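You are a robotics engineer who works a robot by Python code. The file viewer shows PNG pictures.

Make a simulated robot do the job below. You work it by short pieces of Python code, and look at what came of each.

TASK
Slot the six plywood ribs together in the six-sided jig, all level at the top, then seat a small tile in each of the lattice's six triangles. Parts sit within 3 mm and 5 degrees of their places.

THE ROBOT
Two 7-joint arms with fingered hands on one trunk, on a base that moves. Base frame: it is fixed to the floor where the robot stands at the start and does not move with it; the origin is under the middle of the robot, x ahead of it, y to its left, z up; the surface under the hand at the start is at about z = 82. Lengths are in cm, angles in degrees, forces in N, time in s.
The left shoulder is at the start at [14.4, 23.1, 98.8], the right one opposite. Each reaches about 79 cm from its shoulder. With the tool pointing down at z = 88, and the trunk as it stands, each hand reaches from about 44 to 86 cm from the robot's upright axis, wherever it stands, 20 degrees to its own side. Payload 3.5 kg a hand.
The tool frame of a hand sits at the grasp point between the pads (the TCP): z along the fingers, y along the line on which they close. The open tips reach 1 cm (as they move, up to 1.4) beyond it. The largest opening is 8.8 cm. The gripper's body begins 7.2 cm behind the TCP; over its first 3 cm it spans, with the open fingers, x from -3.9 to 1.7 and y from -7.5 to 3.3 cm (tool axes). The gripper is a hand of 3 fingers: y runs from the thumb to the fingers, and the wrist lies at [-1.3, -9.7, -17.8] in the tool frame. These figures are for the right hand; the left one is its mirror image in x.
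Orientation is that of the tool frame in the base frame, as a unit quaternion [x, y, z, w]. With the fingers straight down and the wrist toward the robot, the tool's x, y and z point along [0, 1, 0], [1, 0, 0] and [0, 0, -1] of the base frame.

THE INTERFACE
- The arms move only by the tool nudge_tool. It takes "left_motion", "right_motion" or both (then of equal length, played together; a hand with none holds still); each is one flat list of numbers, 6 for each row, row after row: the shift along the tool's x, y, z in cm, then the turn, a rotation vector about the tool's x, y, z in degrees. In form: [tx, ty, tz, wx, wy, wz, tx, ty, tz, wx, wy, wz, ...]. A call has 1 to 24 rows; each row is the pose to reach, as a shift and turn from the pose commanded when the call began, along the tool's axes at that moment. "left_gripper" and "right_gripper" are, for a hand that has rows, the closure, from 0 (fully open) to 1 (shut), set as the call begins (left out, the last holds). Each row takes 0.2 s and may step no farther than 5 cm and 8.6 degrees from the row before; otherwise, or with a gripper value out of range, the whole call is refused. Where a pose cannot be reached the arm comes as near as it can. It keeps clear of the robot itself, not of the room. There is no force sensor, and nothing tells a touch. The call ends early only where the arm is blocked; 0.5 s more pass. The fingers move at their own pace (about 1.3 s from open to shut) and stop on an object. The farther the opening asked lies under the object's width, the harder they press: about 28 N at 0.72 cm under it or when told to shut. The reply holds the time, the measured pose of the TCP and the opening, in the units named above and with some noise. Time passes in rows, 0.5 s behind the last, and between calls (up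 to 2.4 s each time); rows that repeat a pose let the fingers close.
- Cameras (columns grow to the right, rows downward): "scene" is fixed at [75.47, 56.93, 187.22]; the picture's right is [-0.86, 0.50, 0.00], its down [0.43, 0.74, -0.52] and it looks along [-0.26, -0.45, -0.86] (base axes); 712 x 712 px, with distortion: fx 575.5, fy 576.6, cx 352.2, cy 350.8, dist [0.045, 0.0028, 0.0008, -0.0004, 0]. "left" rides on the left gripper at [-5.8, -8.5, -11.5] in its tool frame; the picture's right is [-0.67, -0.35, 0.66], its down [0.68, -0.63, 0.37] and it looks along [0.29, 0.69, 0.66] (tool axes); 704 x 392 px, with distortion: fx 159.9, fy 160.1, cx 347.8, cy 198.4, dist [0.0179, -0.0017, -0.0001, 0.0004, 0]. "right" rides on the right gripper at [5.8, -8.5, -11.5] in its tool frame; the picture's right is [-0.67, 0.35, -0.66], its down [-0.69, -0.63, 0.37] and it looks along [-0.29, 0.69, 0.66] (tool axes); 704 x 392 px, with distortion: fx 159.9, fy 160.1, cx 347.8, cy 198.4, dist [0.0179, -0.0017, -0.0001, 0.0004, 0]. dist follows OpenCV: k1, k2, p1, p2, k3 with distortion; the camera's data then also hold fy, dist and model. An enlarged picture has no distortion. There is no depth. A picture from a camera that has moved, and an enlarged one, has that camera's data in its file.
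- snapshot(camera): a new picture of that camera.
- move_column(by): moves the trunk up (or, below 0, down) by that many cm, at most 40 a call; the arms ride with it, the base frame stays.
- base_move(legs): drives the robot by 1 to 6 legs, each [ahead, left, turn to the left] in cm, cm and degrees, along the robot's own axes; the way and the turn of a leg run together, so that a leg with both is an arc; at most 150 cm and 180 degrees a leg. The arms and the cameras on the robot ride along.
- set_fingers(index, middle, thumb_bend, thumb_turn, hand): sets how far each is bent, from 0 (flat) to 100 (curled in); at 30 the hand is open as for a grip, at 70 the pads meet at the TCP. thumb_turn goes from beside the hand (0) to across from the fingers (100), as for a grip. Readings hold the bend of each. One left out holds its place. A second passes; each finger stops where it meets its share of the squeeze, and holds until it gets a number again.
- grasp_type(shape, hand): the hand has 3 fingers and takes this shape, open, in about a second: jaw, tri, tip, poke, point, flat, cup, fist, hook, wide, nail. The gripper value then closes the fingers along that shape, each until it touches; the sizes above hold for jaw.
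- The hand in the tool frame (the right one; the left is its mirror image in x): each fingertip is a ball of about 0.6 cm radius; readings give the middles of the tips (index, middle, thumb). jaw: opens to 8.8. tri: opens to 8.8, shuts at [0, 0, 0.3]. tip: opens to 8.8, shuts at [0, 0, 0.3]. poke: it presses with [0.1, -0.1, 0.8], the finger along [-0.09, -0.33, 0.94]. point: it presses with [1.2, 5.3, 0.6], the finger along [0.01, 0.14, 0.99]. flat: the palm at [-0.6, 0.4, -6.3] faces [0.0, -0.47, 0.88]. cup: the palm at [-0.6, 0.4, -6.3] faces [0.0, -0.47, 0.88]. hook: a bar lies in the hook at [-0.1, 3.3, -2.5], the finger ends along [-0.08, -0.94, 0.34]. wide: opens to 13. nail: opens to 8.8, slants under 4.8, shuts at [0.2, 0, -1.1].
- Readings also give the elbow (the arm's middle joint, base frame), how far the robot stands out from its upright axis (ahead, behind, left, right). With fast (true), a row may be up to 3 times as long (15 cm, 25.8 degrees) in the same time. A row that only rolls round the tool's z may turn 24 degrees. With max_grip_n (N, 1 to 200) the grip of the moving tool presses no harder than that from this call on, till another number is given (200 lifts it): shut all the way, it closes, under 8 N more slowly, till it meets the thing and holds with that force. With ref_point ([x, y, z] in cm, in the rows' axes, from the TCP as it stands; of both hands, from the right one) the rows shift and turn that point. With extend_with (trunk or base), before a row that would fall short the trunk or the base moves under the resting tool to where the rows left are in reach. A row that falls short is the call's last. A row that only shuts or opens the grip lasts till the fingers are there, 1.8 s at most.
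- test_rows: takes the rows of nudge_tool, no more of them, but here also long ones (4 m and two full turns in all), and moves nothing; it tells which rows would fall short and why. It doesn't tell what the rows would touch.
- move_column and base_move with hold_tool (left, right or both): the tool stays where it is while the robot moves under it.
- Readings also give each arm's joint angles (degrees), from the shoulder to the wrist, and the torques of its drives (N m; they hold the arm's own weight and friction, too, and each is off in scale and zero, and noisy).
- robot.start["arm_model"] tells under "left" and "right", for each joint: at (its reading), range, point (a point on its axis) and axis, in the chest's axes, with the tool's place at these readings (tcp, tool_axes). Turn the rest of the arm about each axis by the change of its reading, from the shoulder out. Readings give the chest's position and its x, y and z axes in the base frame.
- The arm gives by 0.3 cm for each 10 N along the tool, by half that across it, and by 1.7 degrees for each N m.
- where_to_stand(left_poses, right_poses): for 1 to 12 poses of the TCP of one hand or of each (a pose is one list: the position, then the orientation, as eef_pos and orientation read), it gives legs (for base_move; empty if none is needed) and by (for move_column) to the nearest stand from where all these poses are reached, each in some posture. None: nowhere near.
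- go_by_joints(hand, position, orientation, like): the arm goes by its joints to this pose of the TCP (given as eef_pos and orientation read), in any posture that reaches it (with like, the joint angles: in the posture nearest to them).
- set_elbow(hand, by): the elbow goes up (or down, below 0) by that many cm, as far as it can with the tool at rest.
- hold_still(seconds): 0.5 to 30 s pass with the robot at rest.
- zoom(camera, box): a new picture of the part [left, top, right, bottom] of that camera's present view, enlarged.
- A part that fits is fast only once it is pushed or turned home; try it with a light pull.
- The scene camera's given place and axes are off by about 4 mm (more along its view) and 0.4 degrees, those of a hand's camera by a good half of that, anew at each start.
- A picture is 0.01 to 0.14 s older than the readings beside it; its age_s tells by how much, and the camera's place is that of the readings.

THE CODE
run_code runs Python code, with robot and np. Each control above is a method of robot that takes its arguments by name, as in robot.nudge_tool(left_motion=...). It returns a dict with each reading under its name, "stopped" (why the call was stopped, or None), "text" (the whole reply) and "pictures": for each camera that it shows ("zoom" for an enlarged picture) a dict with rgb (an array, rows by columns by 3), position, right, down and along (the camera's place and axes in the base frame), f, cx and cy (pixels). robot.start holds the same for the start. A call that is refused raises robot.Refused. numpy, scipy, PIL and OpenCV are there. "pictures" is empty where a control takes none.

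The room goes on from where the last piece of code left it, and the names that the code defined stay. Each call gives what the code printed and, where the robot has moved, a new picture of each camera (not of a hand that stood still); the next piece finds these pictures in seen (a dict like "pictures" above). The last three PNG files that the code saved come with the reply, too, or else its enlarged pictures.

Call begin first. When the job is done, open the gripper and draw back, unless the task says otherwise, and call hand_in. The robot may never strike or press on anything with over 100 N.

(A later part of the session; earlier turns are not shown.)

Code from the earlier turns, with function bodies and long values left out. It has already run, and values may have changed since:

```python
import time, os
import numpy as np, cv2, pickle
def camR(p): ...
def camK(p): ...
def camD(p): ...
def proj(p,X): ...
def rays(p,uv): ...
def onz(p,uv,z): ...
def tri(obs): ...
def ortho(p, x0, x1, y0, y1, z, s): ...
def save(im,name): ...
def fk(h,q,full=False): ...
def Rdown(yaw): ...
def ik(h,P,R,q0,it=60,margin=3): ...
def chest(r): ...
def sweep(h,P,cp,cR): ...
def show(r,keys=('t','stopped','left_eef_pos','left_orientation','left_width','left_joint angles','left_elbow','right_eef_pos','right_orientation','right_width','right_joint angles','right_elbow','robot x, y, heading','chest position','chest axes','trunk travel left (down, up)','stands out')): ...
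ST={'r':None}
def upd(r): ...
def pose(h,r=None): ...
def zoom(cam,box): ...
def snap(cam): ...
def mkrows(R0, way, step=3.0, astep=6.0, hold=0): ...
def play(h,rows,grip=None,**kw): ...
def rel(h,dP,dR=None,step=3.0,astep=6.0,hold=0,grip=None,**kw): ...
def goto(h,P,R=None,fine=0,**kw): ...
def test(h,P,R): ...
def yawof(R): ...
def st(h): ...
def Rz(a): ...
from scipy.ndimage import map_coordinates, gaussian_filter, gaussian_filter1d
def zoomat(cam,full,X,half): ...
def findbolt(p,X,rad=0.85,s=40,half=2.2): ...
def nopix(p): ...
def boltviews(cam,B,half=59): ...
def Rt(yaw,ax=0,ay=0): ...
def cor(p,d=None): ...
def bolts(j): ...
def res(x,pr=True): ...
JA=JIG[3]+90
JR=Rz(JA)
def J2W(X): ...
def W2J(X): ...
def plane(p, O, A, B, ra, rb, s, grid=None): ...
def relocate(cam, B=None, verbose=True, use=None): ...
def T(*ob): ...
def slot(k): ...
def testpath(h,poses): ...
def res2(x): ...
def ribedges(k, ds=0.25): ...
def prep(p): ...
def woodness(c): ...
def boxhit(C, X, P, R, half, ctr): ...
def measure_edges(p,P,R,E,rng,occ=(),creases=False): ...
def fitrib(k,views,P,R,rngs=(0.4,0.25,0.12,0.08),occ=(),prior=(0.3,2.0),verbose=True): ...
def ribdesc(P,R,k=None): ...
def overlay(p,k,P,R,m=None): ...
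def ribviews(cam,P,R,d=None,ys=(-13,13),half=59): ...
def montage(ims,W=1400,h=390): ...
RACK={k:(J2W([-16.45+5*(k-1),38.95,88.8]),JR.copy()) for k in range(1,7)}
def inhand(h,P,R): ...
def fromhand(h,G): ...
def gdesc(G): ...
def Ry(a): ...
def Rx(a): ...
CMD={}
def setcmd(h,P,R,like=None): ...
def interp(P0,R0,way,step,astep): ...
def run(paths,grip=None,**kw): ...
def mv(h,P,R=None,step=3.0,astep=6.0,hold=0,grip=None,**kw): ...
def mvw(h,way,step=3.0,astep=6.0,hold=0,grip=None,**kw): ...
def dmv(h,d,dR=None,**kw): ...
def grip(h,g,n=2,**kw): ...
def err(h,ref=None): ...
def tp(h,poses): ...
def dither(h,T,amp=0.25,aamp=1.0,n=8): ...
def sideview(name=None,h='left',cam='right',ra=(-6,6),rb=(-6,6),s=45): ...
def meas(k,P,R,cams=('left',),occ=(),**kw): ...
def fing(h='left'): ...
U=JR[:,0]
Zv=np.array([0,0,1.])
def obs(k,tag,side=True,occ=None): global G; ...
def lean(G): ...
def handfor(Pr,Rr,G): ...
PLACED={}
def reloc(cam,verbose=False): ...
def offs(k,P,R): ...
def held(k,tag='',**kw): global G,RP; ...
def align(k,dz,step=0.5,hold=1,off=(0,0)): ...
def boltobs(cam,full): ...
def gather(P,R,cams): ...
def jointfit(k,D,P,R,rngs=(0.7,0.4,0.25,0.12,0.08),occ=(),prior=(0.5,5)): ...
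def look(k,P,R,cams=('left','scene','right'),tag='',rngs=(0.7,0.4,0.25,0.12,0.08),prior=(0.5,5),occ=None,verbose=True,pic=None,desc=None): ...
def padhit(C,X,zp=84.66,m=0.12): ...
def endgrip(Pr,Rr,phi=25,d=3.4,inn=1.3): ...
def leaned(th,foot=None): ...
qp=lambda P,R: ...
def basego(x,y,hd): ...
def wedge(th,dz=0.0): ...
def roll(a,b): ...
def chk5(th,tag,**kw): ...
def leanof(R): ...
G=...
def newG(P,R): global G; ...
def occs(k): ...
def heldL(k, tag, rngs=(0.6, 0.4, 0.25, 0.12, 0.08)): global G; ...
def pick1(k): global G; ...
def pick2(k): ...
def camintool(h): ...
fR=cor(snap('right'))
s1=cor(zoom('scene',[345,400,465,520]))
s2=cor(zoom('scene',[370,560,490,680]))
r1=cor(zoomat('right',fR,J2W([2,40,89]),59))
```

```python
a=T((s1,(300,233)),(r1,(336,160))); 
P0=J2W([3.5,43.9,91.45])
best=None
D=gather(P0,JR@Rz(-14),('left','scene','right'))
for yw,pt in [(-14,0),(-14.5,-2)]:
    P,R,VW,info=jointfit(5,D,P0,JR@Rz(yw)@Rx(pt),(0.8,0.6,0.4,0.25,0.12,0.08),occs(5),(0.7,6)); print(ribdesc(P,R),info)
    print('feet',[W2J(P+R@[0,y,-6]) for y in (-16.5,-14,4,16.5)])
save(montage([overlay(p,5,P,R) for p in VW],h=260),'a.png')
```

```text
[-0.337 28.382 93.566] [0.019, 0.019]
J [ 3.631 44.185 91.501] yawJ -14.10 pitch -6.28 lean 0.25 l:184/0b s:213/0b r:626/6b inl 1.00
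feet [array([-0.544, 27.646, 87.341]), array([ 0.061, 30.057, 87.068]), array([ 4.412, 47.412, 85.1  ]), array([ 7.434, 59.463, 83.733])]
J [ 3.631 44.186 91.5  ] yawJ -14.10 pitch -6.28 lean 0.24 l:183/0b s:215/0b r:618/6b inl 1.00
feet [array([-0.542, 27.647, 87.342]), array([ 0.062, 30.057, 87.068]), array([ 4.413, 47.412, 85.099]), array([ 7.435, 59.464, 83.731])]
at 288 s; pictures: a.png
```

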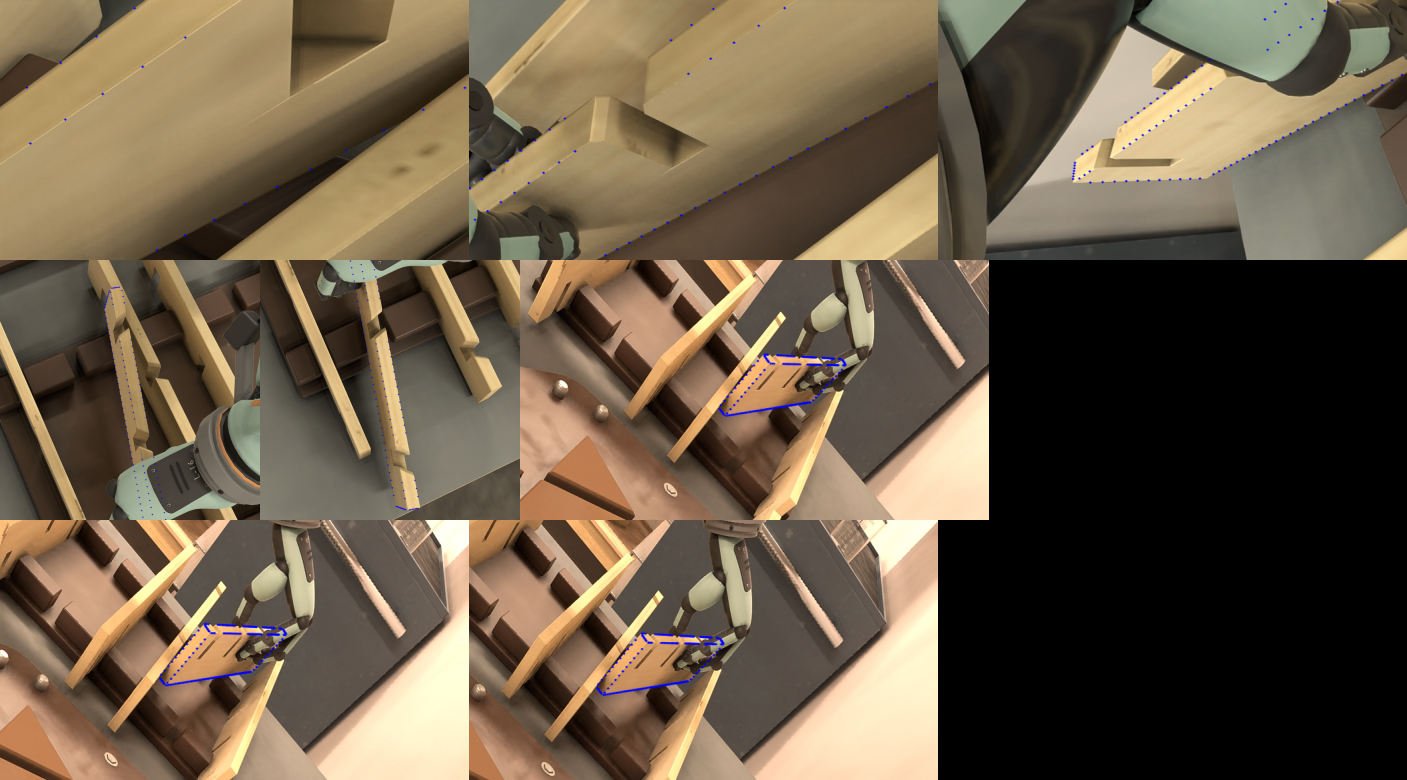

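```python
newG(P,R)
def seeR(k,tag,**kw):
    P,R=CMD['left'][0]+CMD['left'][1]@G[0],CMD['left'][1]@G[1]
    kw.setdefault('rngs',(0.8,0.6,0.4,0.25,0.12,0.08))
    P,R=look(k,P,R,desc=True,occ=occs(k),tag=tag,prior=(0.7,6),**kw); newG(P,R); print('   ',gdesc(G)); fing(); return P,R
Ph,Rh=handfor(J2W([3.7,44.1,91.1]),JR@Rz(-13),G)
mv('left',Ph,Rh,step=0.3,astep=1.2,hold=1); P,R=seeR(5,'level')
print('feet',[W2J(P+R@[0,y,-6]) for y in (-16.5,-14,4,16.5)])
```

```text
level t 289.6 J [ 3.409 43.647 91.702] yawJ -14.22 pitch 1.99 lean -0.18 l:28/0b s:20/0b r:82/6b inl 0.93
    in hand [-0.101 -0.749 -2.505] rot [ 0.486 -4.278 14.88 ]
  w 0.39 [[-0.57, 0.3, 0.45], [0.86, 0.5, 0.23], [-0.25, -1.35, 0.14]] [70.0, 71.0, 62.0, 100.0]
feet [array([-0.57 , 27.859, 85.132]), array([ 0.043, 30.281, 85.219]), array([ 4.46 , 47.719, 85.845]), array([ 7.527, 59.829, 86.279])]
at 290 s; pictures: scene, left, 1271_zoom.png, 1272_zoom.png, 1273_zoom.png
```

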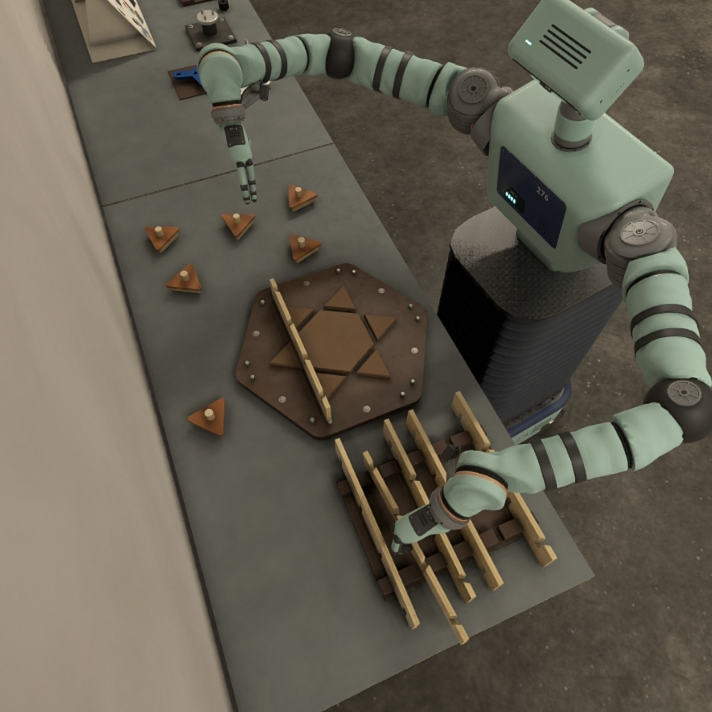

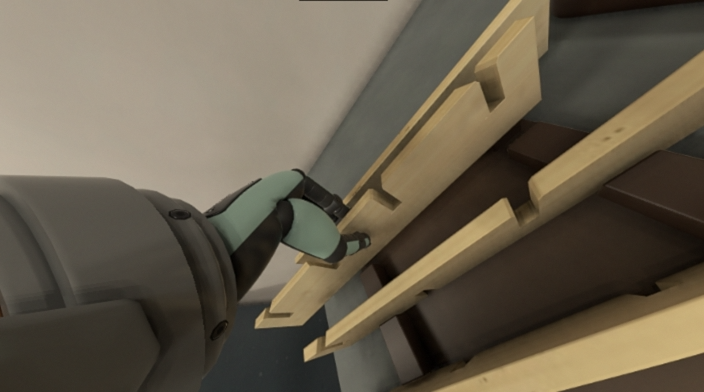

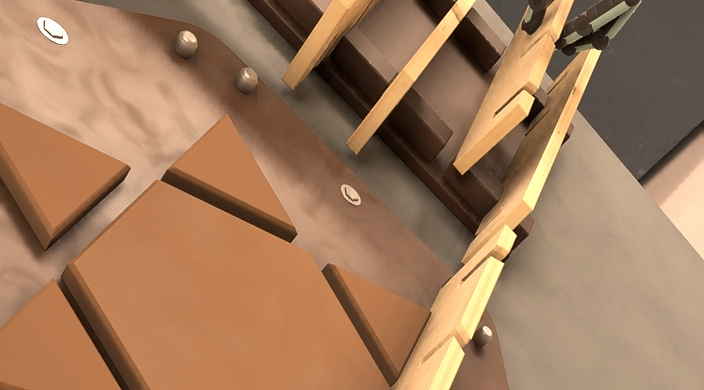

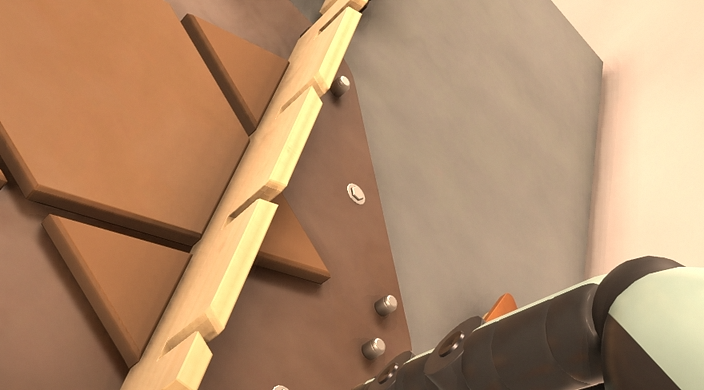

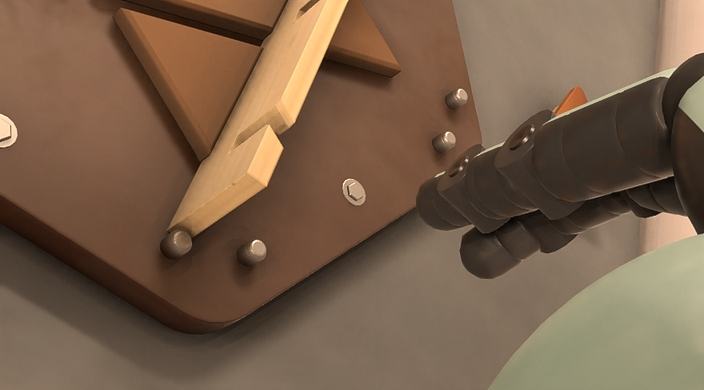

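```python
lib14=r'''
def coarse(k,P,R,pivot,yaws=np.arange(-20,20.1,1),pitches=np.arange(-10,10.1,1),leans=(0,),cams=('left','scene')):
    E=ribedges(k,0.6); V=[]
    for cam in cams:
        f=cor(snap(cam))
        if cam=='scene': f=cor(zoomat(cam,f,P,120))
        g=[gaussian_filter(f['rgb'][...,c].astype(float),1.5 if cam=='left' else 2.2) for c in range(3)]
        gy,gx=zip(*[np.gradient(c) for c in g]); w=woodness(f['rgb'].astype(float)).astype(float)
        V.append((f,np.array(gx),np.array(gy),gaussian_filter(w,1.0)))
    res=[]
    for ln in leans:
      for yw in yaws:
        for pt in pitches:
            dR=R@Rz(yw)@Rx(pt)@Ry(ln)@R.T; R1=dR@R; P1=pivot+dR@(P-pivot); X=E[0]@R1.T+P1; s=0
            for f,gx,gy,w in V:
                C=f['position']-X; f1=((E[2]@R1.T)*C).sum(1); f2=((E[3]@R1.T)*C).sum(1); ok=((f1>0)!=(f2>0))&(-C@f['along']>1)
                uv=proj(f,X[ok]); d=proj(f,X[ok]+0.1*E[1][ok]@R1.T)-uv; d/=np.linalg.norm(d,axis=1,keepdims=True)+1e-9
                H,W=w.shape; i=(uv[:,0]>0)&(uv[:,0]<W-1)&(uv[:,1]>0)&(uv[:,1]<H-1); u=uv[i].round().astype(int); d=d[i]
                m=np.sqrt(((gx[:,u[:,1],u[:,0]]*-d[:,1]+gy[:,u[:,1],u[:,0]]*d[:,0])**2).sum(0))
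                s+=(np.minimum(m,12)*(w[u[:,1],u[:,0]]>0.1)).sum()/max(1,ok.sum())
            res.append((s,yw,pt,ln,P1,R1))
    res.sort(key=lambda t:-t[0])
    return res
'''
open('lib14.py','w').write(lib14); exec(lib14)
t=time.time()
res=coarse(5,J2W([3.6,44,91.1]),JR,J2W([3.6,44,88.9])); print(time.time()-t,[(round(r_[0],1),)+r_[1:4] for r_ in res[:5]])
newG(*res[0][4:]); P,R=seeR(5,'now',pic='a.png')
print('feet',[W2J(P+R@[0,y,-6]) for y in (-16.5,-14,4,16.5)])
```

```text
7.082953691482544 [(np.float64(13.0), np.float64(2.0), np.float64(0.0), 0), (np.float64(12.7), np.float64(2.0), np.float64(2.0), 0), (np.float64(12.6), np.float64(3.0), np.float64(1.0), 0), (np.float64(12.6), np.float64(3.0), np.float64(3.0), 0), (np.float64(12.3), np.float64(2.0), np.float64(1.0), 0)]
now t 289.6 J [ 4.028 43.773 91.173] yawJ 3.54 pitch 2.64 lean 4.45 l:182/0b s:153/0b r:571/6b inl 1.00
    in hand [-0.039 -0.144 -1.947] rot [ 6.378 -3.469 -2.475]
  w 0.39 [[-0.57, 0.3, 0.45], [0.86, 0.5, 0.23], [-0.25, -1.35, 0.14]] [70.0, 71.0, 62.0, 100.0]
feet [array([ 4.505, 27.566, 84.438]), array([ 4.36 , 30.06 , 84.553]), array([ 3.314, 48.01 , 85.381]), array([ 2.588, 60.476, 85.956])]
at 290 s; pictures: a.png
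```

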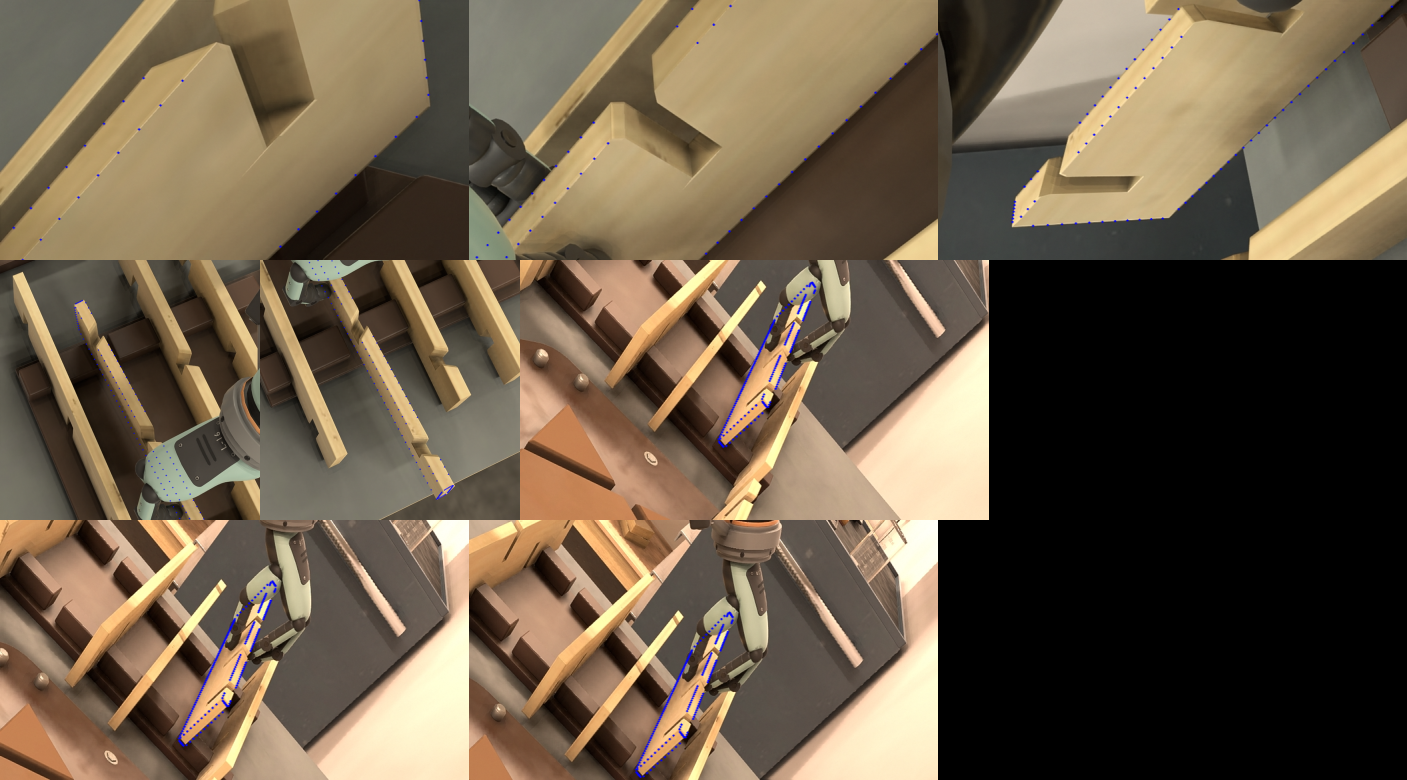

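```python
def seeC(k,tag,**kw):
    P,R=CMD['left'][0]+CMD['left'][1]@G[0],CMD['left'][1]@G[1]
    res=coarse(k,P,R,CMD['left'][0],yaws=np.arange(-18,18.1,1.5),pitches=np.arange(-9,9.1,1.5))
    newG(*res[0][4:]); P,R=seeR(k,tag+' (%g,%g)'%res[0][1:3],**kw); return P,R
Ph,Rh=handfor(J2W([3.55,43.8,90.75]),JR,G)
mv('left',Ph,Rh,step=0.2,astep=1.0,hold=1); P,R=seeC(5,'aligned')
print('feet',[W2J(P+R@[0,y,-6]) for y in (-14,4)])
```

```text
aligned (-1.5,1.5) t 291.6 J [ 3.363 43.967 90.755] yawJ -1.25 pitch 0.68 lean -3.63 l:179/0b s:200/0b r:339/6b inl 1.00
    in hand [ 0.121 -0.337 -1.964] rot [ 2.723 -2.819 -1.324]
  w 0.35 [[-0.62, 0.25, 0.32], [0.82, 0.28, 0.05], [-0.07, -1.35, 0.3]] [70.0, 71.0, 63.0, 100.0]
feet [array([ 3.45 , 30.034, 84.603]), array([ 3.828, 48.029, 84.815])]
at 292 s; pictures: scene, left, 1313_zoom.png, 1314_zoom.png, 1315_zoom.png
```

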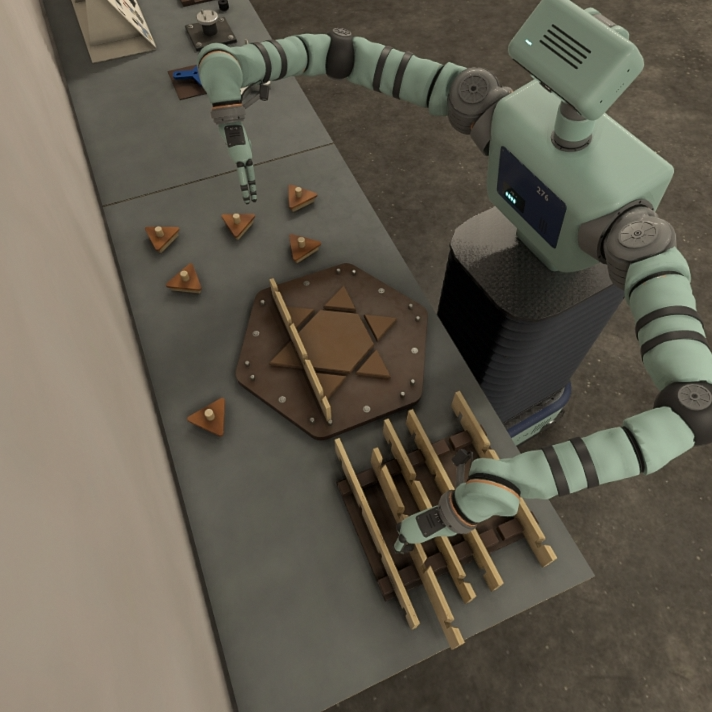

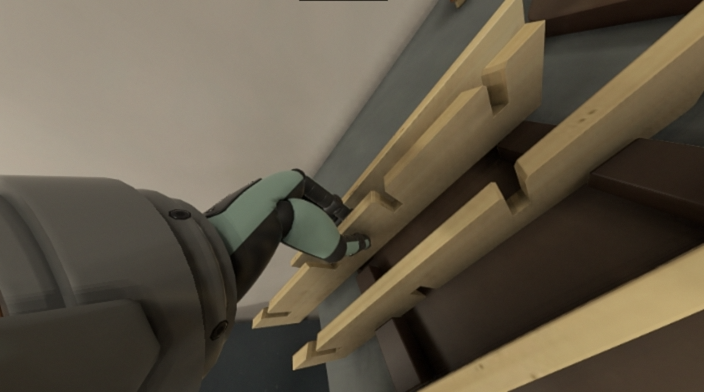

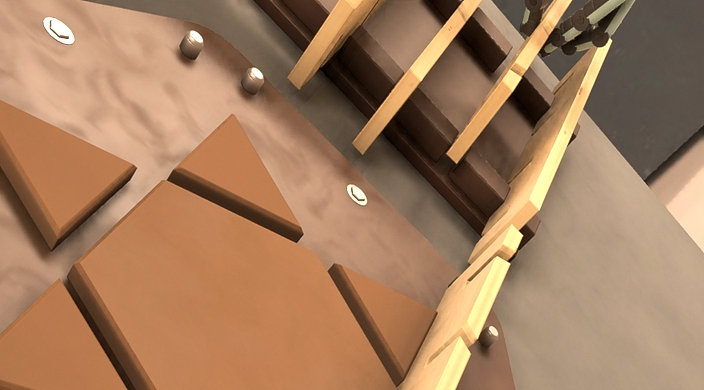

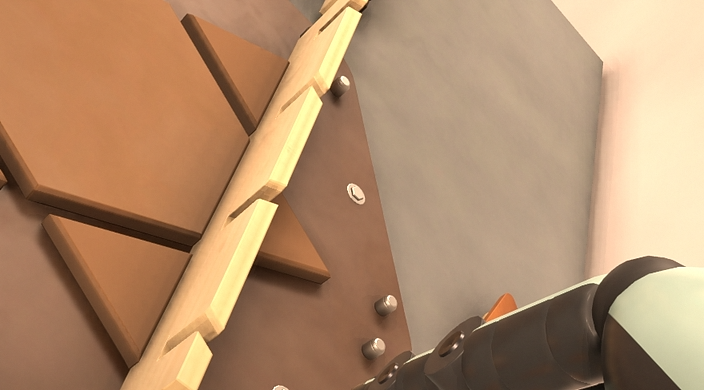

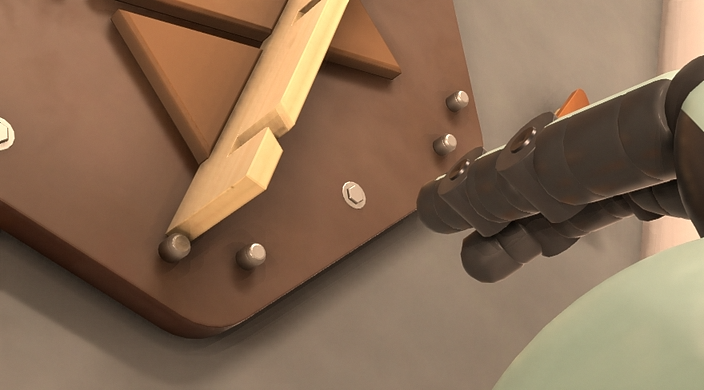

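```python
Ph,Rh=handfor(J2W([3.5,43.9,90.75]),JR,G)
mv('left',Ph,Rh,step=0.2,astep=1.5); dmv('left',-0.5*Zv,step=0.25,hold=1); P,R=seeC(5,'in?')
ft=[W2J(P+R@[0,y,-6]) for y in (-14,4)]; print('feet',ft)
if max(f[2] for f in ft)<84.45:
    Ph,Rh=handfor(J2W([3.5,43.9,88.95]),JR,G); mv('left',Ph,Rh,step=0.3,astep=1.5,hold=1)
    grip('left',0.7,n=4); fing()
    RACK[5]=look(5,J2W([3.5,43.9,88.9]),JR,desc=True,occ=occs(5),tag='rest'); newG(*RACK[5]); st('left')
save(zoom('left',[300,170,420,280])['rgb'],'a.png')
```

```text
in? (0,-1.5) t 293.6 J [ 3.474 43.933 90.227] yawJ -0.27 pitch -0.98 lean -0.17 l:185/0b s:215/0b r:354/6b inl 0.99
    in hand [ 0.152 -0.365 -1.94 ] rot [ 2.535 -3.8   -1.083]
  w 0.37 [[-0.53, 0.25, 0.44], [0.95, 0.42, 0.15], [-0.11, -1.41, 0.17]] [70.0, 71.0, 63.0, 100.0]
feet [array([ 3.426, 29.833, 84.466]), array([ 3.51 , 47.83 , 84.159])]
at 294 s; pictures: scene, left, a.png
```

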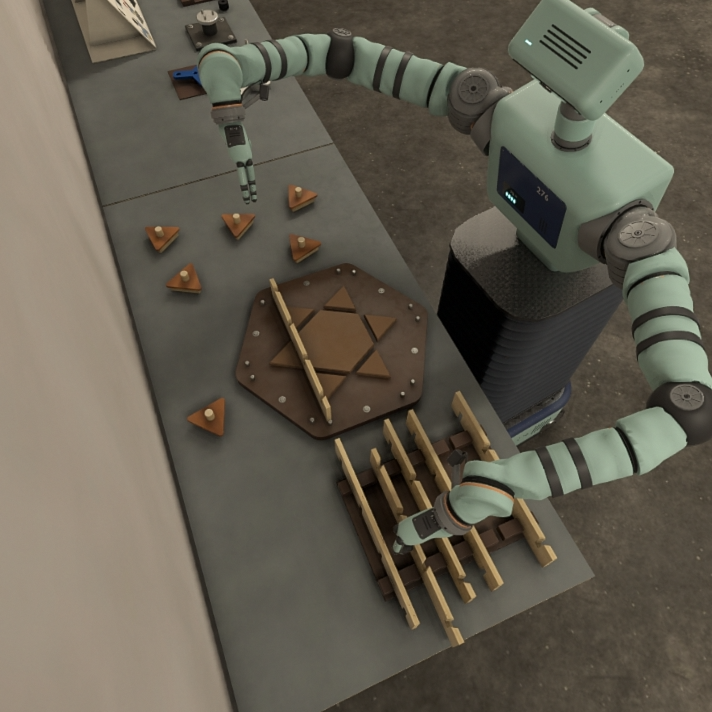

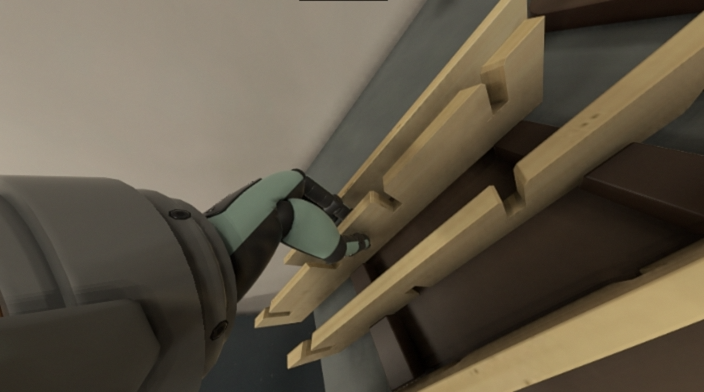

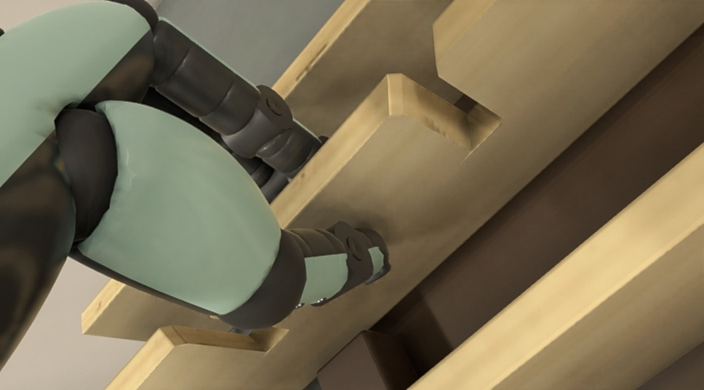

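```python
Ph,Rh=handfor(J2W([3.5,43.9,88.95]),JR,G); mv('left',Ph,Rh,step=0.3,astep=1.5,hold=1)
grip('left',0.72,n=4); fing()
mv('left',J2W([3.5,43.9,86.9]),Rt(JA),step=0.3,astep=1.5,hold=1)
RACK[5]=look(5,J2W([3.5,43.9,88.9]),JR,desc=True,occ=occs(5),tag='rest'); newG(*RACK[5]); st('left')
mv('left',np.r_[RACK[5][0][:2],86.9],Rt(JA),step=0.3,hold=1); newG(*RACK[5])
grip('left',0.94,max_grip_n=12); upd(robot.hold_still(seconds=1)); heldL(5,'g.94'); fing()
dmv('left',0.8*Zv,step=0.25,hold=1); heldL(5,'up.8'); fing()
for i in range(3):
    upd(robot.hold_still(seconds=3)); heldL(5,'wait'); fing()
save(sideview(s=35),'a.png')
```

```text
w 2.32 [[-0.48, 1.8, 0.39], [0.95, 1.81, 0.22], [-0.04, -1.89, 0.3]] [59.0, 59.0, 59.0, 100.0]
rest t 298.2 J [ 3.488 44.069 88.875] yawJ -0.26 pitch -0.07 lean -0.05 l:180/0b s:169/0b r:358/6b inl 1.00
left t 298.2 P [55.41 42.28 86.85] yaw -7.87 tilt [ 0.15 -0.17] w 2.32 q [80.1, 76.4, -84.4, 77.1, 100.5, -40.6, 25.4] elb [18.89, 49.99, 113.65]
g.94 t 301.5 J [ 3.525 43.954 88.922] yawJ -0.03 pitch 0.14 lean 0.45 | in hand [-0.116  0.037 -2.022] rot [0.453 0.141 0.027] n 160 w 0.45 [68.0, 68.0, 67.0, 100.0]
  w 0.45 [[-0.51, 0.72, 0.4], [0.9, 0.87, 0.33], [0.04, -1.01, 0.17]] [68.0, 68.0, 67.0, 100.0]
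up.8 t 303.0 J [ 3.435 44.079 89.431] yawJ -0.21 pitch 0.92 lean 0.37 | in hand [ 0.01  -0.053 -1.731] rot [0.364 0.924 0.213] n 171 w 0.35 [67.0, 67.0, 67.0, 100.0]
  w 0.35 [[-0.49, 0.78, 0.4], [0.97, 0.86, 0.43], [-0.01, -1.08, 0.27]] [67.0, 67.0, 67.0, 100.0]
wait t 306.0 J [ 3.386 44.074 89.376] yawJ -0.16 pitch 0.53 lean -0.16 | in hand [ 0.005 -0.101 -1.676] rot [-0.166  0.53   0.16 ] n 168 w 0.64 [68.0, 68.0, 66.0, 100.0]
  w 0.64 [[-0.43, 0.85, 0.31], [0.87, 0.86, 0.32], [0.02, -1.16, 0.23]] [68.0, 68.0, 66.0, 100.0]
wait t 309.0 J [ 3.486 44.045 89.281] yawJ -0.11 pitch 0.96 lean 0.80 | in hand [-0.025 -0.002 -1.581] rot [0.796 0.963 0.119] n 164 w 0.36 [67.0, 68.0, 68.0, 100.0]
  w 0.36 [[-0.49, 0.76, 0.39], [1.08, 0.9, 0.33], [0.0, -0.95, 0.31]] [67.0, 68.0, 68.0, 100.0]
wait t 312.0 J [ 3.408 44.116 89.188] yawJ -0.16 pitch -0.06 lean 0.14 | in hand [ 0.047 -0.08  -1.488] rot [ 0.139 -0.056  0.159] n 172 w 0.52 [68.0, 68.0, 66.0, 100.0]
  w 0.52 [[-0.49, 0.76, 0.39], [1.08, 0.9, 0.33], [0.06, -1.1, 0.3]] [68.0, 68.0, 66.0, 100.0]
at 312 s; pictures: scene, left, a.png
```

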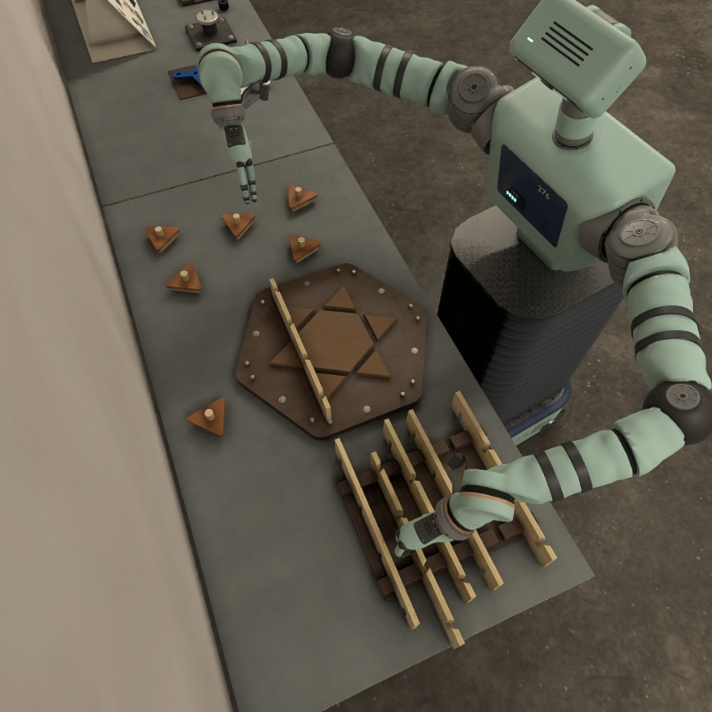

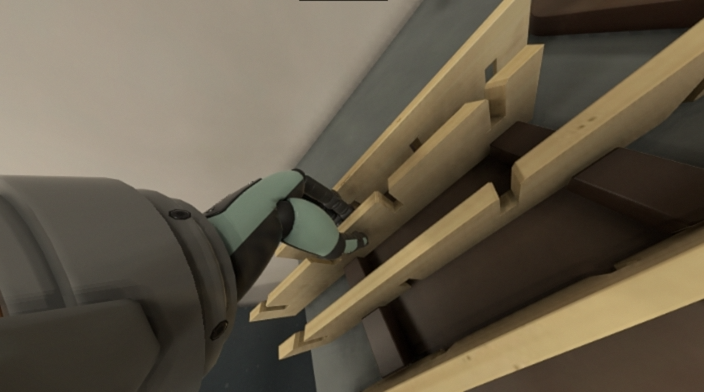

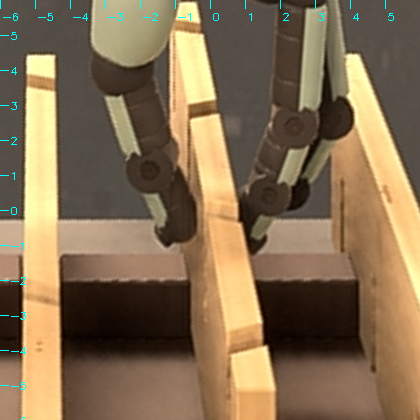

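```python
def quick(k):
    global G
    P,R=CMD['left'][0]+CMD['left'][1]@G[0],CMD['left'][1]@G[1]
    VW=ribviews('left',P,R,ys=(-13,11),half=70)
    P,R,M=fitrib(k,VW,P,R,occ=occs(k),verbose=False,rngs=(0.5,0.25,0.12,0.08),prior=(0.5,5)); n=sum(len(m[0]) for m in M if m is not None)
    newG(P,R); r=ST['r']; ft=np.array(r['left_fingertips'])
    print('  t',r['t'],G[0].round(2),'lean/pitch/yaw',lean(G).round(2),'n',n,'w',r['left_width'],'y',ft[:,1],'x',ft[:,0])
    return n
def reset(k,u,v,z=86.9):
    mv('left',np.r_[CMD['left'][0][:2],z],step=0.25,hold=1); grip('left',0.72,n=4)
    mv('left',J2W([u,v,z]),Rt(JA),step=0.3,hold=1); newG(*RACK[k])
def watch(k,n=6,dt=1.3):
    quick(k); dmv('left',0.8*Zv,step=0.25,hold=1); quick(k)
    for i in range(n):
        upd(robot.hold_still(seconds=dt)); quick(k)
print('A full closure 10 N'); reset(5,3.5,44.0)
grip('left',1.0,max_grip_n=6); upd(robot.hold_still(seconds=1)); grip('left',1.0,max_grip_n=10); upd(robot.hold_still(seconds=1)); watch(5)
print('B set_fingers'); reset(5,3.5,44.0)
r=upd(robot.set_fingers(index=68,middle=68,thumb_bend=72,hand='left')); print(r['left_bend'],r['left_shape']); upd(robot.hold_still(seconds=1)); watch(5)
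save(sideview(s=35),'a.png')
```

```text
A full closure 10 N
  t 320.0 [-0.06 -0.21 -1.94] lean/pitch/yaw [ 0.02 -0.07 -0.09] n 110 w 0.38 y [ 0.61  0.76 -1.13] x [-0.43  0.89 -0.05]
  t 321.1 [-0.06 -0.2  -1.94] lean/pitch/yaw [ 0.18 -0.03  0.23] n 2 w 0.38 y [ 0.61  0.76 -1.13] x [-0.43  0.89 -0.05]
  t 322.4 [-2.81  0.16 -1.48] lean/pitch/yaw [-1.95  6.61 -4.32] n 52 w 0.38 y [ 0.61  0.76 -1.13] x [-0.43  0.89 -0.05]
  t 323.7 [-2.79  0.16 -1.47] lean/pitch/yaw [-1.97  6.54 -4.3 ] n 38 w 0.33 y [ 0.61  0.76 -1.13] x [-0.43  0.89 -0.05]
  t 325.0 [-2.5   0.09 -1.53] lean/pitch/yaw [-1.81  5.81 -3.95] n 81 w 0.31 y [ 0.61  0.76 -1.11] x [-0.43  0.89  0.11]
  t 326.3 [-2.47  0.14 -1.52] lean/pitch/yaw [-1.5   5.54 -3.93] n 15 w 0.31 y [ 0.61  0.76 -1.11] x [-0.43  0.89  0.11]
  t 327.6 [-2.5   0.16 -1.57] lean/pitch/yaw [-1.34  5.71 -3.93] n 18 w 0.33 y [ 0.6   0.76 -1.08] x [-0.46  0.89 -0.04]
  t 328.9 [-2.66  0.04 -1.55] lean/pitch/yaw [-2.67  6.14 -4.07] n 26 w 0.33 y [ 0.6   0.76 -1.08] x [-0.46  0.89 -0.04]
B set_fingers
[64.0, 65.0, 71.0, 100.0] fingers
  t 334.8 [-0.03  0.37 -1.99] lean/pitch/yaw [ 5.43 -0.09  0.08] n 106 w 0.26 y [ 1.03  1.   -0.77] x [-0.54  0.84  0.06]
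  t 335.8 [-1.12  0.39 -1.82] lean/pitch/yaw [ 3.72  3.26 -2.61] n 29 w 0.3 y [ 1.03  1.   -0.77] x [-0.54  0.84  0.06]
  t 337.1 [-1.17  0.43 -1.76] lean/pitch/yaw [ 3.82  3.22 -2.74] n 38 w 0.3 y [ 1.03  1.   -0.77] x [-0.54  0.84  0.06]
  t 338.4 [ 0.19  0.26 -1.98] lean/pitch/yaw [ 4.85  0.7  -0.26] n 112 w 0.3 y [ 1.03  1.   -0.77] x [-0.54  0.84  0.06]
  t 339.7 [ 0.19  0.26 -1.99] lean/pitch/yaw [ 4.96  0.68 -0.26] n 86 w 0.3 y [ 1.03  1.   -0.77] x [-0.54  0.84  0.06]
  t 341.0 [ 0.18  0.26 -1.98] lean/pitch/yaw [ 4.91  0.71 -0.27] n 97 w 0.3 y [ 1.03  1.   -0.77] x [-0.54  0.84  0.06]
  t 342.3 [ 0.18  0.26 -1.97] lean/pitch/yaw [ 4.85  0.72 -0.3 ] n 94 w 0.3 y [ 1.03  1.   -0.77] x [-0.54  0.84  0.06]
  t 343.6 [ 0.21  0.25 -1.99] lean/pitch/yaw [ 4.94  0.63 -0.24] n 110 w 0.3 y [ 1.03  1.   -0.77] x [-0.54  0.84  0.06]
at 344 s; pictures: scene, a.png
```

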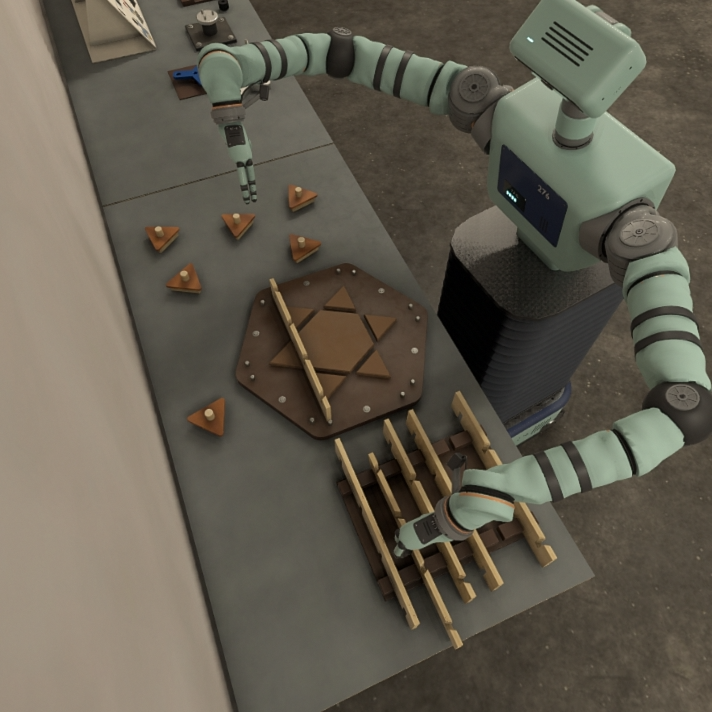

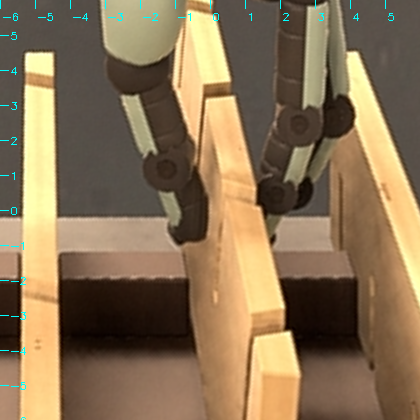

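```python
RACK[6]=look(6,J2W([8.5,39,88.9]),JR,desc=True,occ=[RACK[4],PLACED[2]],tag='6',cams=('scene','right'))
mv('left',np.r_[CMD['left'][0][:2],86.9],step=0.25,hold=1)
r=upd(robot.set_fingers(index=58,middle=58,thumb_bend=58,hand='left')); fing()
RACK[5]=look(5,J2W([3.5,43.9,88.9]),JR,desc=True,occ=occs(5),tag='rest')
mv('left',np.r_[RACK[5][0][:2],86.9]-0.2*U,Rt(JA),step=0.3,hold=1); newG(*RACK[5])
r=upd(robot.set_fingers(index=66,middle=66,thumb_bend=72,hand='left')); upd(robot.hold_still(seconds=1)); seeR(5,'closed')
dmv('left',0.8*Zv,step=0.25,hold=1); seeR(5,'up.8')
upd(robot.hold_still(seconds=5)); seeR(5,'wait')
save(sideview(s=35),'a.png')
```

```text
6 t 343.6 J [ 8.434 39.024 88.877] yawJ -0.01 pitch 0.03 lean -0.02 s:249/0b r:540/6b inl 1.00
  w 2.56 [[-0.56, 1.89, 0.31], [1.07, 1.95, 0.42], [0.29, -2.02, 0.21]] [57.0, 58.0, 60.0, 100.0]
rest t 346.0 J [ 3.448 44.209 88.892] yawJ 0.00 pitch -0.01 lean -0.08 l:166/0b s:172/0b r:358/6b inl 1.00
closed t 349.2 J [ 3.68  44.149 88.906] yawJ 0.25 pitch 0.05 lean 1.81 l:163/0b s:157/0b r:358/6b inl 0.99
    in hand [-0.06   0.432 -2.006] rot [ 1.81   0.05  -0.246]
  w 0.33 [[-0.46, 1.1, 0.38], [0.89, 1.05, 0.3], [0.14, -0.63, 0.3]] [65.0, 65.0, 70.0, 100.0]
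up.8 t 350.2 J [ 3.671 44.103 89.627] yawJ 0.34 pitch 2.52 lean 1.66 l:175/0b s:169/0b r:347/6b inl 1.00
    in hand [-0.106  0.423 -1.927] rot [ 1.663  2.518 -0.299]
  w 0.33 [[-0.46, 1.1, 0.38], [0.89, 1.05, 0.3], [0.14, -0.63, 0.3]] [65.0, 65.0, 70.0, 100.0]
wait t 355.2 J [ 3.662 44.081 89.704] yawJ 0.39 pitch 2.75 lean 1.72 l:178/0b s:168/0b r:337/6b inl 1.00
    in hand [-0.127  0.414 -2.004] rot [ 1.725  2.746 -0.348]
  w 0.33 [[-0.46, 1.1, 0.38], [0.89, 1.05, 0.3], [0.14, -0.63, 0.3]] [65.0, 65.0, 70.0, 100.0]
at 355 s; pictures: scene, a.png
```

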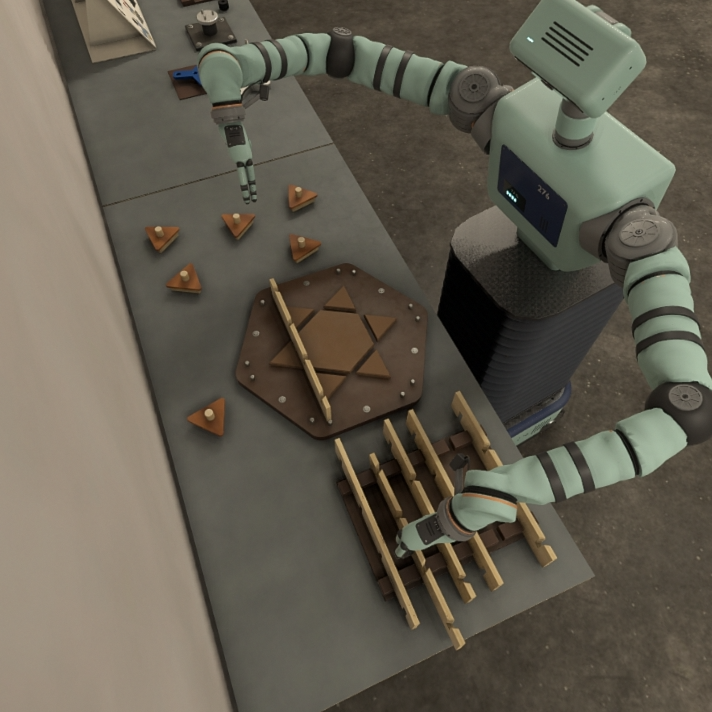

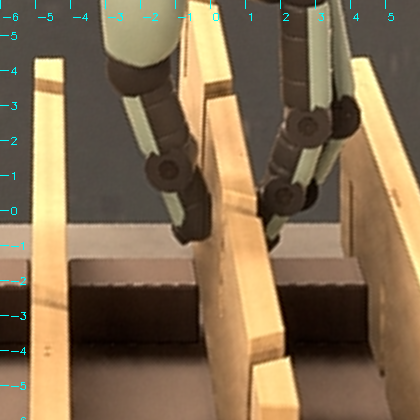

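```python
def ribto(P,R,**kw):
    Ph,Rh=handfor(P,R,G); kw.setdefault('step',0.25); kw.setdefault('astep',1.0); kw.setdefault('hold',1); return mv('left',Ph,Rh,**kw)
for z in (90.2,90.9):
    ribto(J2W([3.5,44.1,z]),JR); P,R=seeR(5,'z%.1f'%z,cams=('scene','right'))
    if np.abs(lean(G)).max()>7: break
else:
    upd(robot.hold_still(seconds=3)); P,R=seeR(5,'wait',cams=('scene','right'))
save(sideview(s=35),'a.png')
```

```text
z90.2 t 356.3 J [ 3.569 44.019 90.081] yawJ 0.20 pitch 1.20 lean 0.21 s:177/0b r:359/6b inl 1.00
    in hand [-0.202  0.479 -1.879] rot [ 1.936  3.949 -0.535]
  w 0.33 [[-0.46, 1.1, 0.38], [0.92, 1.16, 0.3], [0.14, -0.63, 0.3]] [65.0, 65.0, 70.0, 100.0]
z90.9 t 357.6 J [ 3.653 45.666 90.594] yawJ 2.02 pitch 3.40 lean 5.21 s:34/0b r:118/6b inl 0.99
    in hand [ 1.383  0.609 -1.677] rot [ 7.161  7.266 -2.524]
  w 0.33 [[-0.53, 1.2, 0.37], [0.89, 1.05, 0.33], [0.01, -0.55, 0.3]] [64.0, 66.0, 70.0, 100.0]
at 358 s; pictures: scene, left, a.png
```

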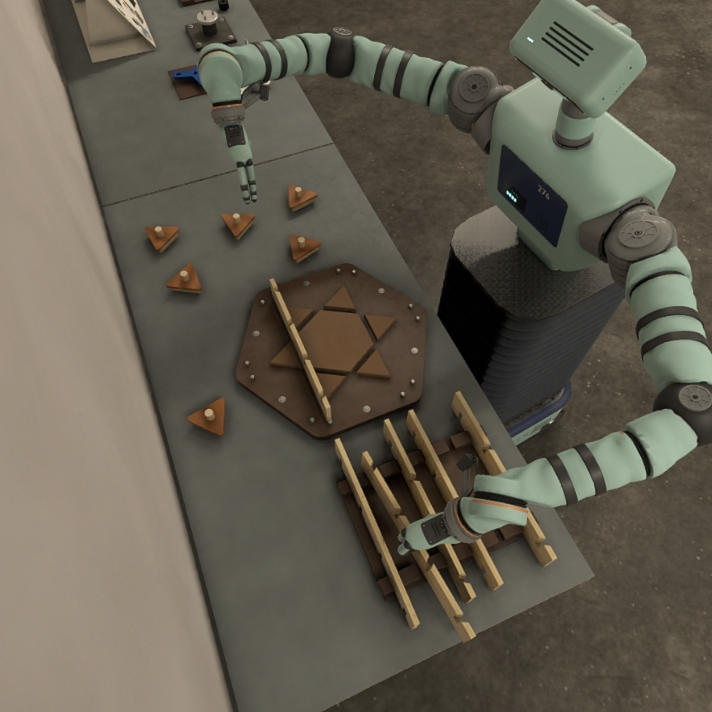

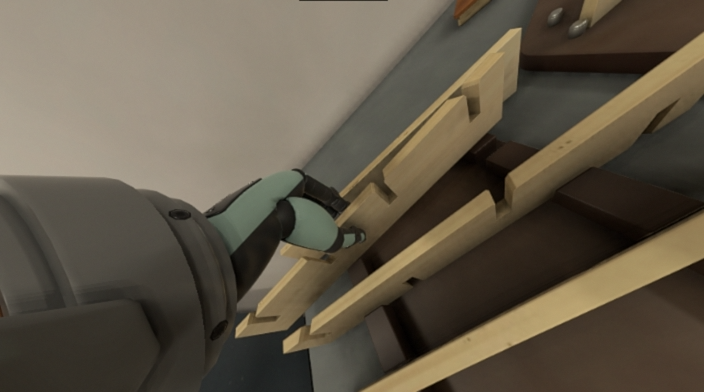

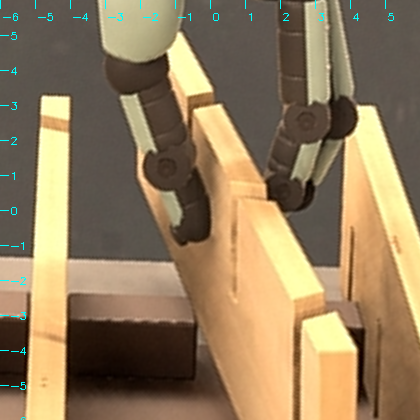

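```python
newG(J2W([3.6,44.1,90.9]),JR)
P,R=seeC(5,'free'); print('feet',[W2J(P+R@[0,y,-6]) for y in (-14,4)])
for i in range(2):
    upd(robot.hold_still(seconds=3)); P,R=seeR(5,'wait',cams=('scene','right'))
print('feet',[W2J(P+R@[0,y,-6]) for y in (-14,4)])
save(sideview(s=35),'a.png')
```

```text
free (6,0) t 357.6 J [ 3.424 44.008 91.002] yawJ 6.12 pitch -0.47 lean -1.67 l:214/0b s:221/0b r:690/6b inl 1.00
    in hand [-0.302  0.407 -1.977] rot [ 0.027  3.672 -6.587]
  w 0.33 [[-0.53, 1.2, 0.37], [0.89, 1.05, 0.33], [0.01, -0.55, 0.3]] [64.0, 66.0, 70.0, 100.0]
feet [array([ 5.091, 30.057, 85.121]), array([ 3.178, 47.954, 84.972])]
wait t 360.6 J [ 3.424 44.01  91.016] yawJ 6.27 pitch -0.64 lean -1.55 s:224/0b r:684/6b inl 1.00
    in hand [-0.3    0.408 -1.991] rot [ 0.13   3.5   -6.751]
  w 0.33 [[-0.53, 1.2, 0.37], [0.89, 1.05, 0.33], [0.01, -0.55, 0.3]] [64.0, 66.0, 70.0, 100.0]
wait t 363.6 J [ 3.425 44.012 91.018] yawJ 6.27 pitch -0.64 lean -1.55 s:218/0b r:674/6b inl 1.00
    in hand [-0.298  0.409 -1.993] rot [ 0.136  3.505 -6.751]
  w 0.33 [[-0.53, 1.2, 0.37], [0.89, 1.05, 0.33], [0.01, -0.55, 0.3]] [64.0, 66.0, 70.0, 100.0]
feet [array([ 5.119, 30.048, 85.176]), array([ 3.157, 47.939, 84.976])]
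at 364 s; pictures: scene, a.png
```

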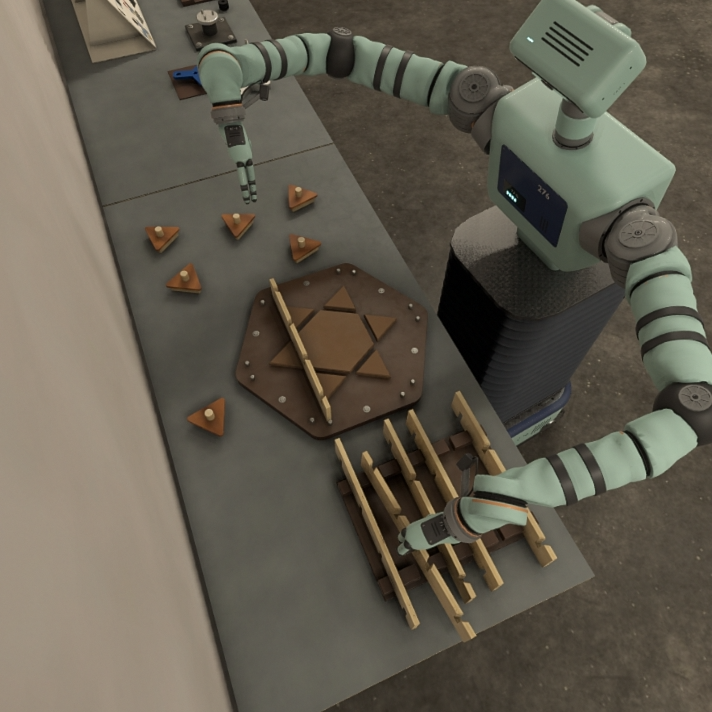

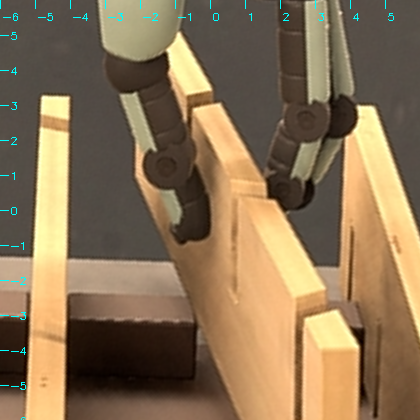

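```python
ribto(J2W([3.5,44.1,91.6]),JR,astep=1.5,hold=0); ribto(J2W([3.5,44.1,97]),JR,step=0.6); P,R=seeR(5,'high',cams=('scene','right'))
s,y=slot(5)
Ph,Rh=handfor(s+[0,0,97],Rz(y),G); print(tp('left',[(Ph,Rh),(Ph-[0,0,7.3],Rh)]))
if abs(lean(G)[0])<4 and abs(lean(G)[2]+6.7)<3:
    ribto(s+[0,0,97],Rz(y),step=1.3,hold=2); held(5,'over',pic='a.png'); print(gdesc(G)); fing(); st('left')
```

```text
high t 367.1 J [ 3.388 44.1   96.842] yawJ -0.10 pitch 0.00 lean -0.05 s:196/0b r:357/6b inl 1.00
    in hand [-0.302  0.296 -1.836] rot [ 0.09   3.511 -6.645]
  w 0.33 [[-0.53, 1.2, 0.37], [0.89, 1.05, 0.33], [0.01, -0.55, 0.3]] [64.0, 66.0, 70.0, 100.0]
every row is in reach
over t 375.9 top [-0.07 -0.08  7.38] pitch 0.84 lean 0.14 yaw 0.61 bot- [0.06 0.01 7.18] bot+ [-0.23  0.    7.58] l:217/2b s:295/0b r:427/6b inl 1.00
in hand [-0.401  0.239 -2.   ] rot [ 0.258  4.345 -7.262]
  w 0.33 [[-0.53, 1.2, 0.37], [0.89, 1.05, 0.33], [-0.09, -0.58, 0.28]] [64.0, 66.0, 70.0, 100.0]
left t 375.9 P [38.18  0.45 95.15] yaw -14.62 tilt [-0.36 -3.47] w 0.33 q [106.9, 43.6, -86.1, 119.3, 82.8, -84.7, 119.0] elb [29.26, 33.17, 119.44]
at 376 s; pictures: scene, left, a.png
```

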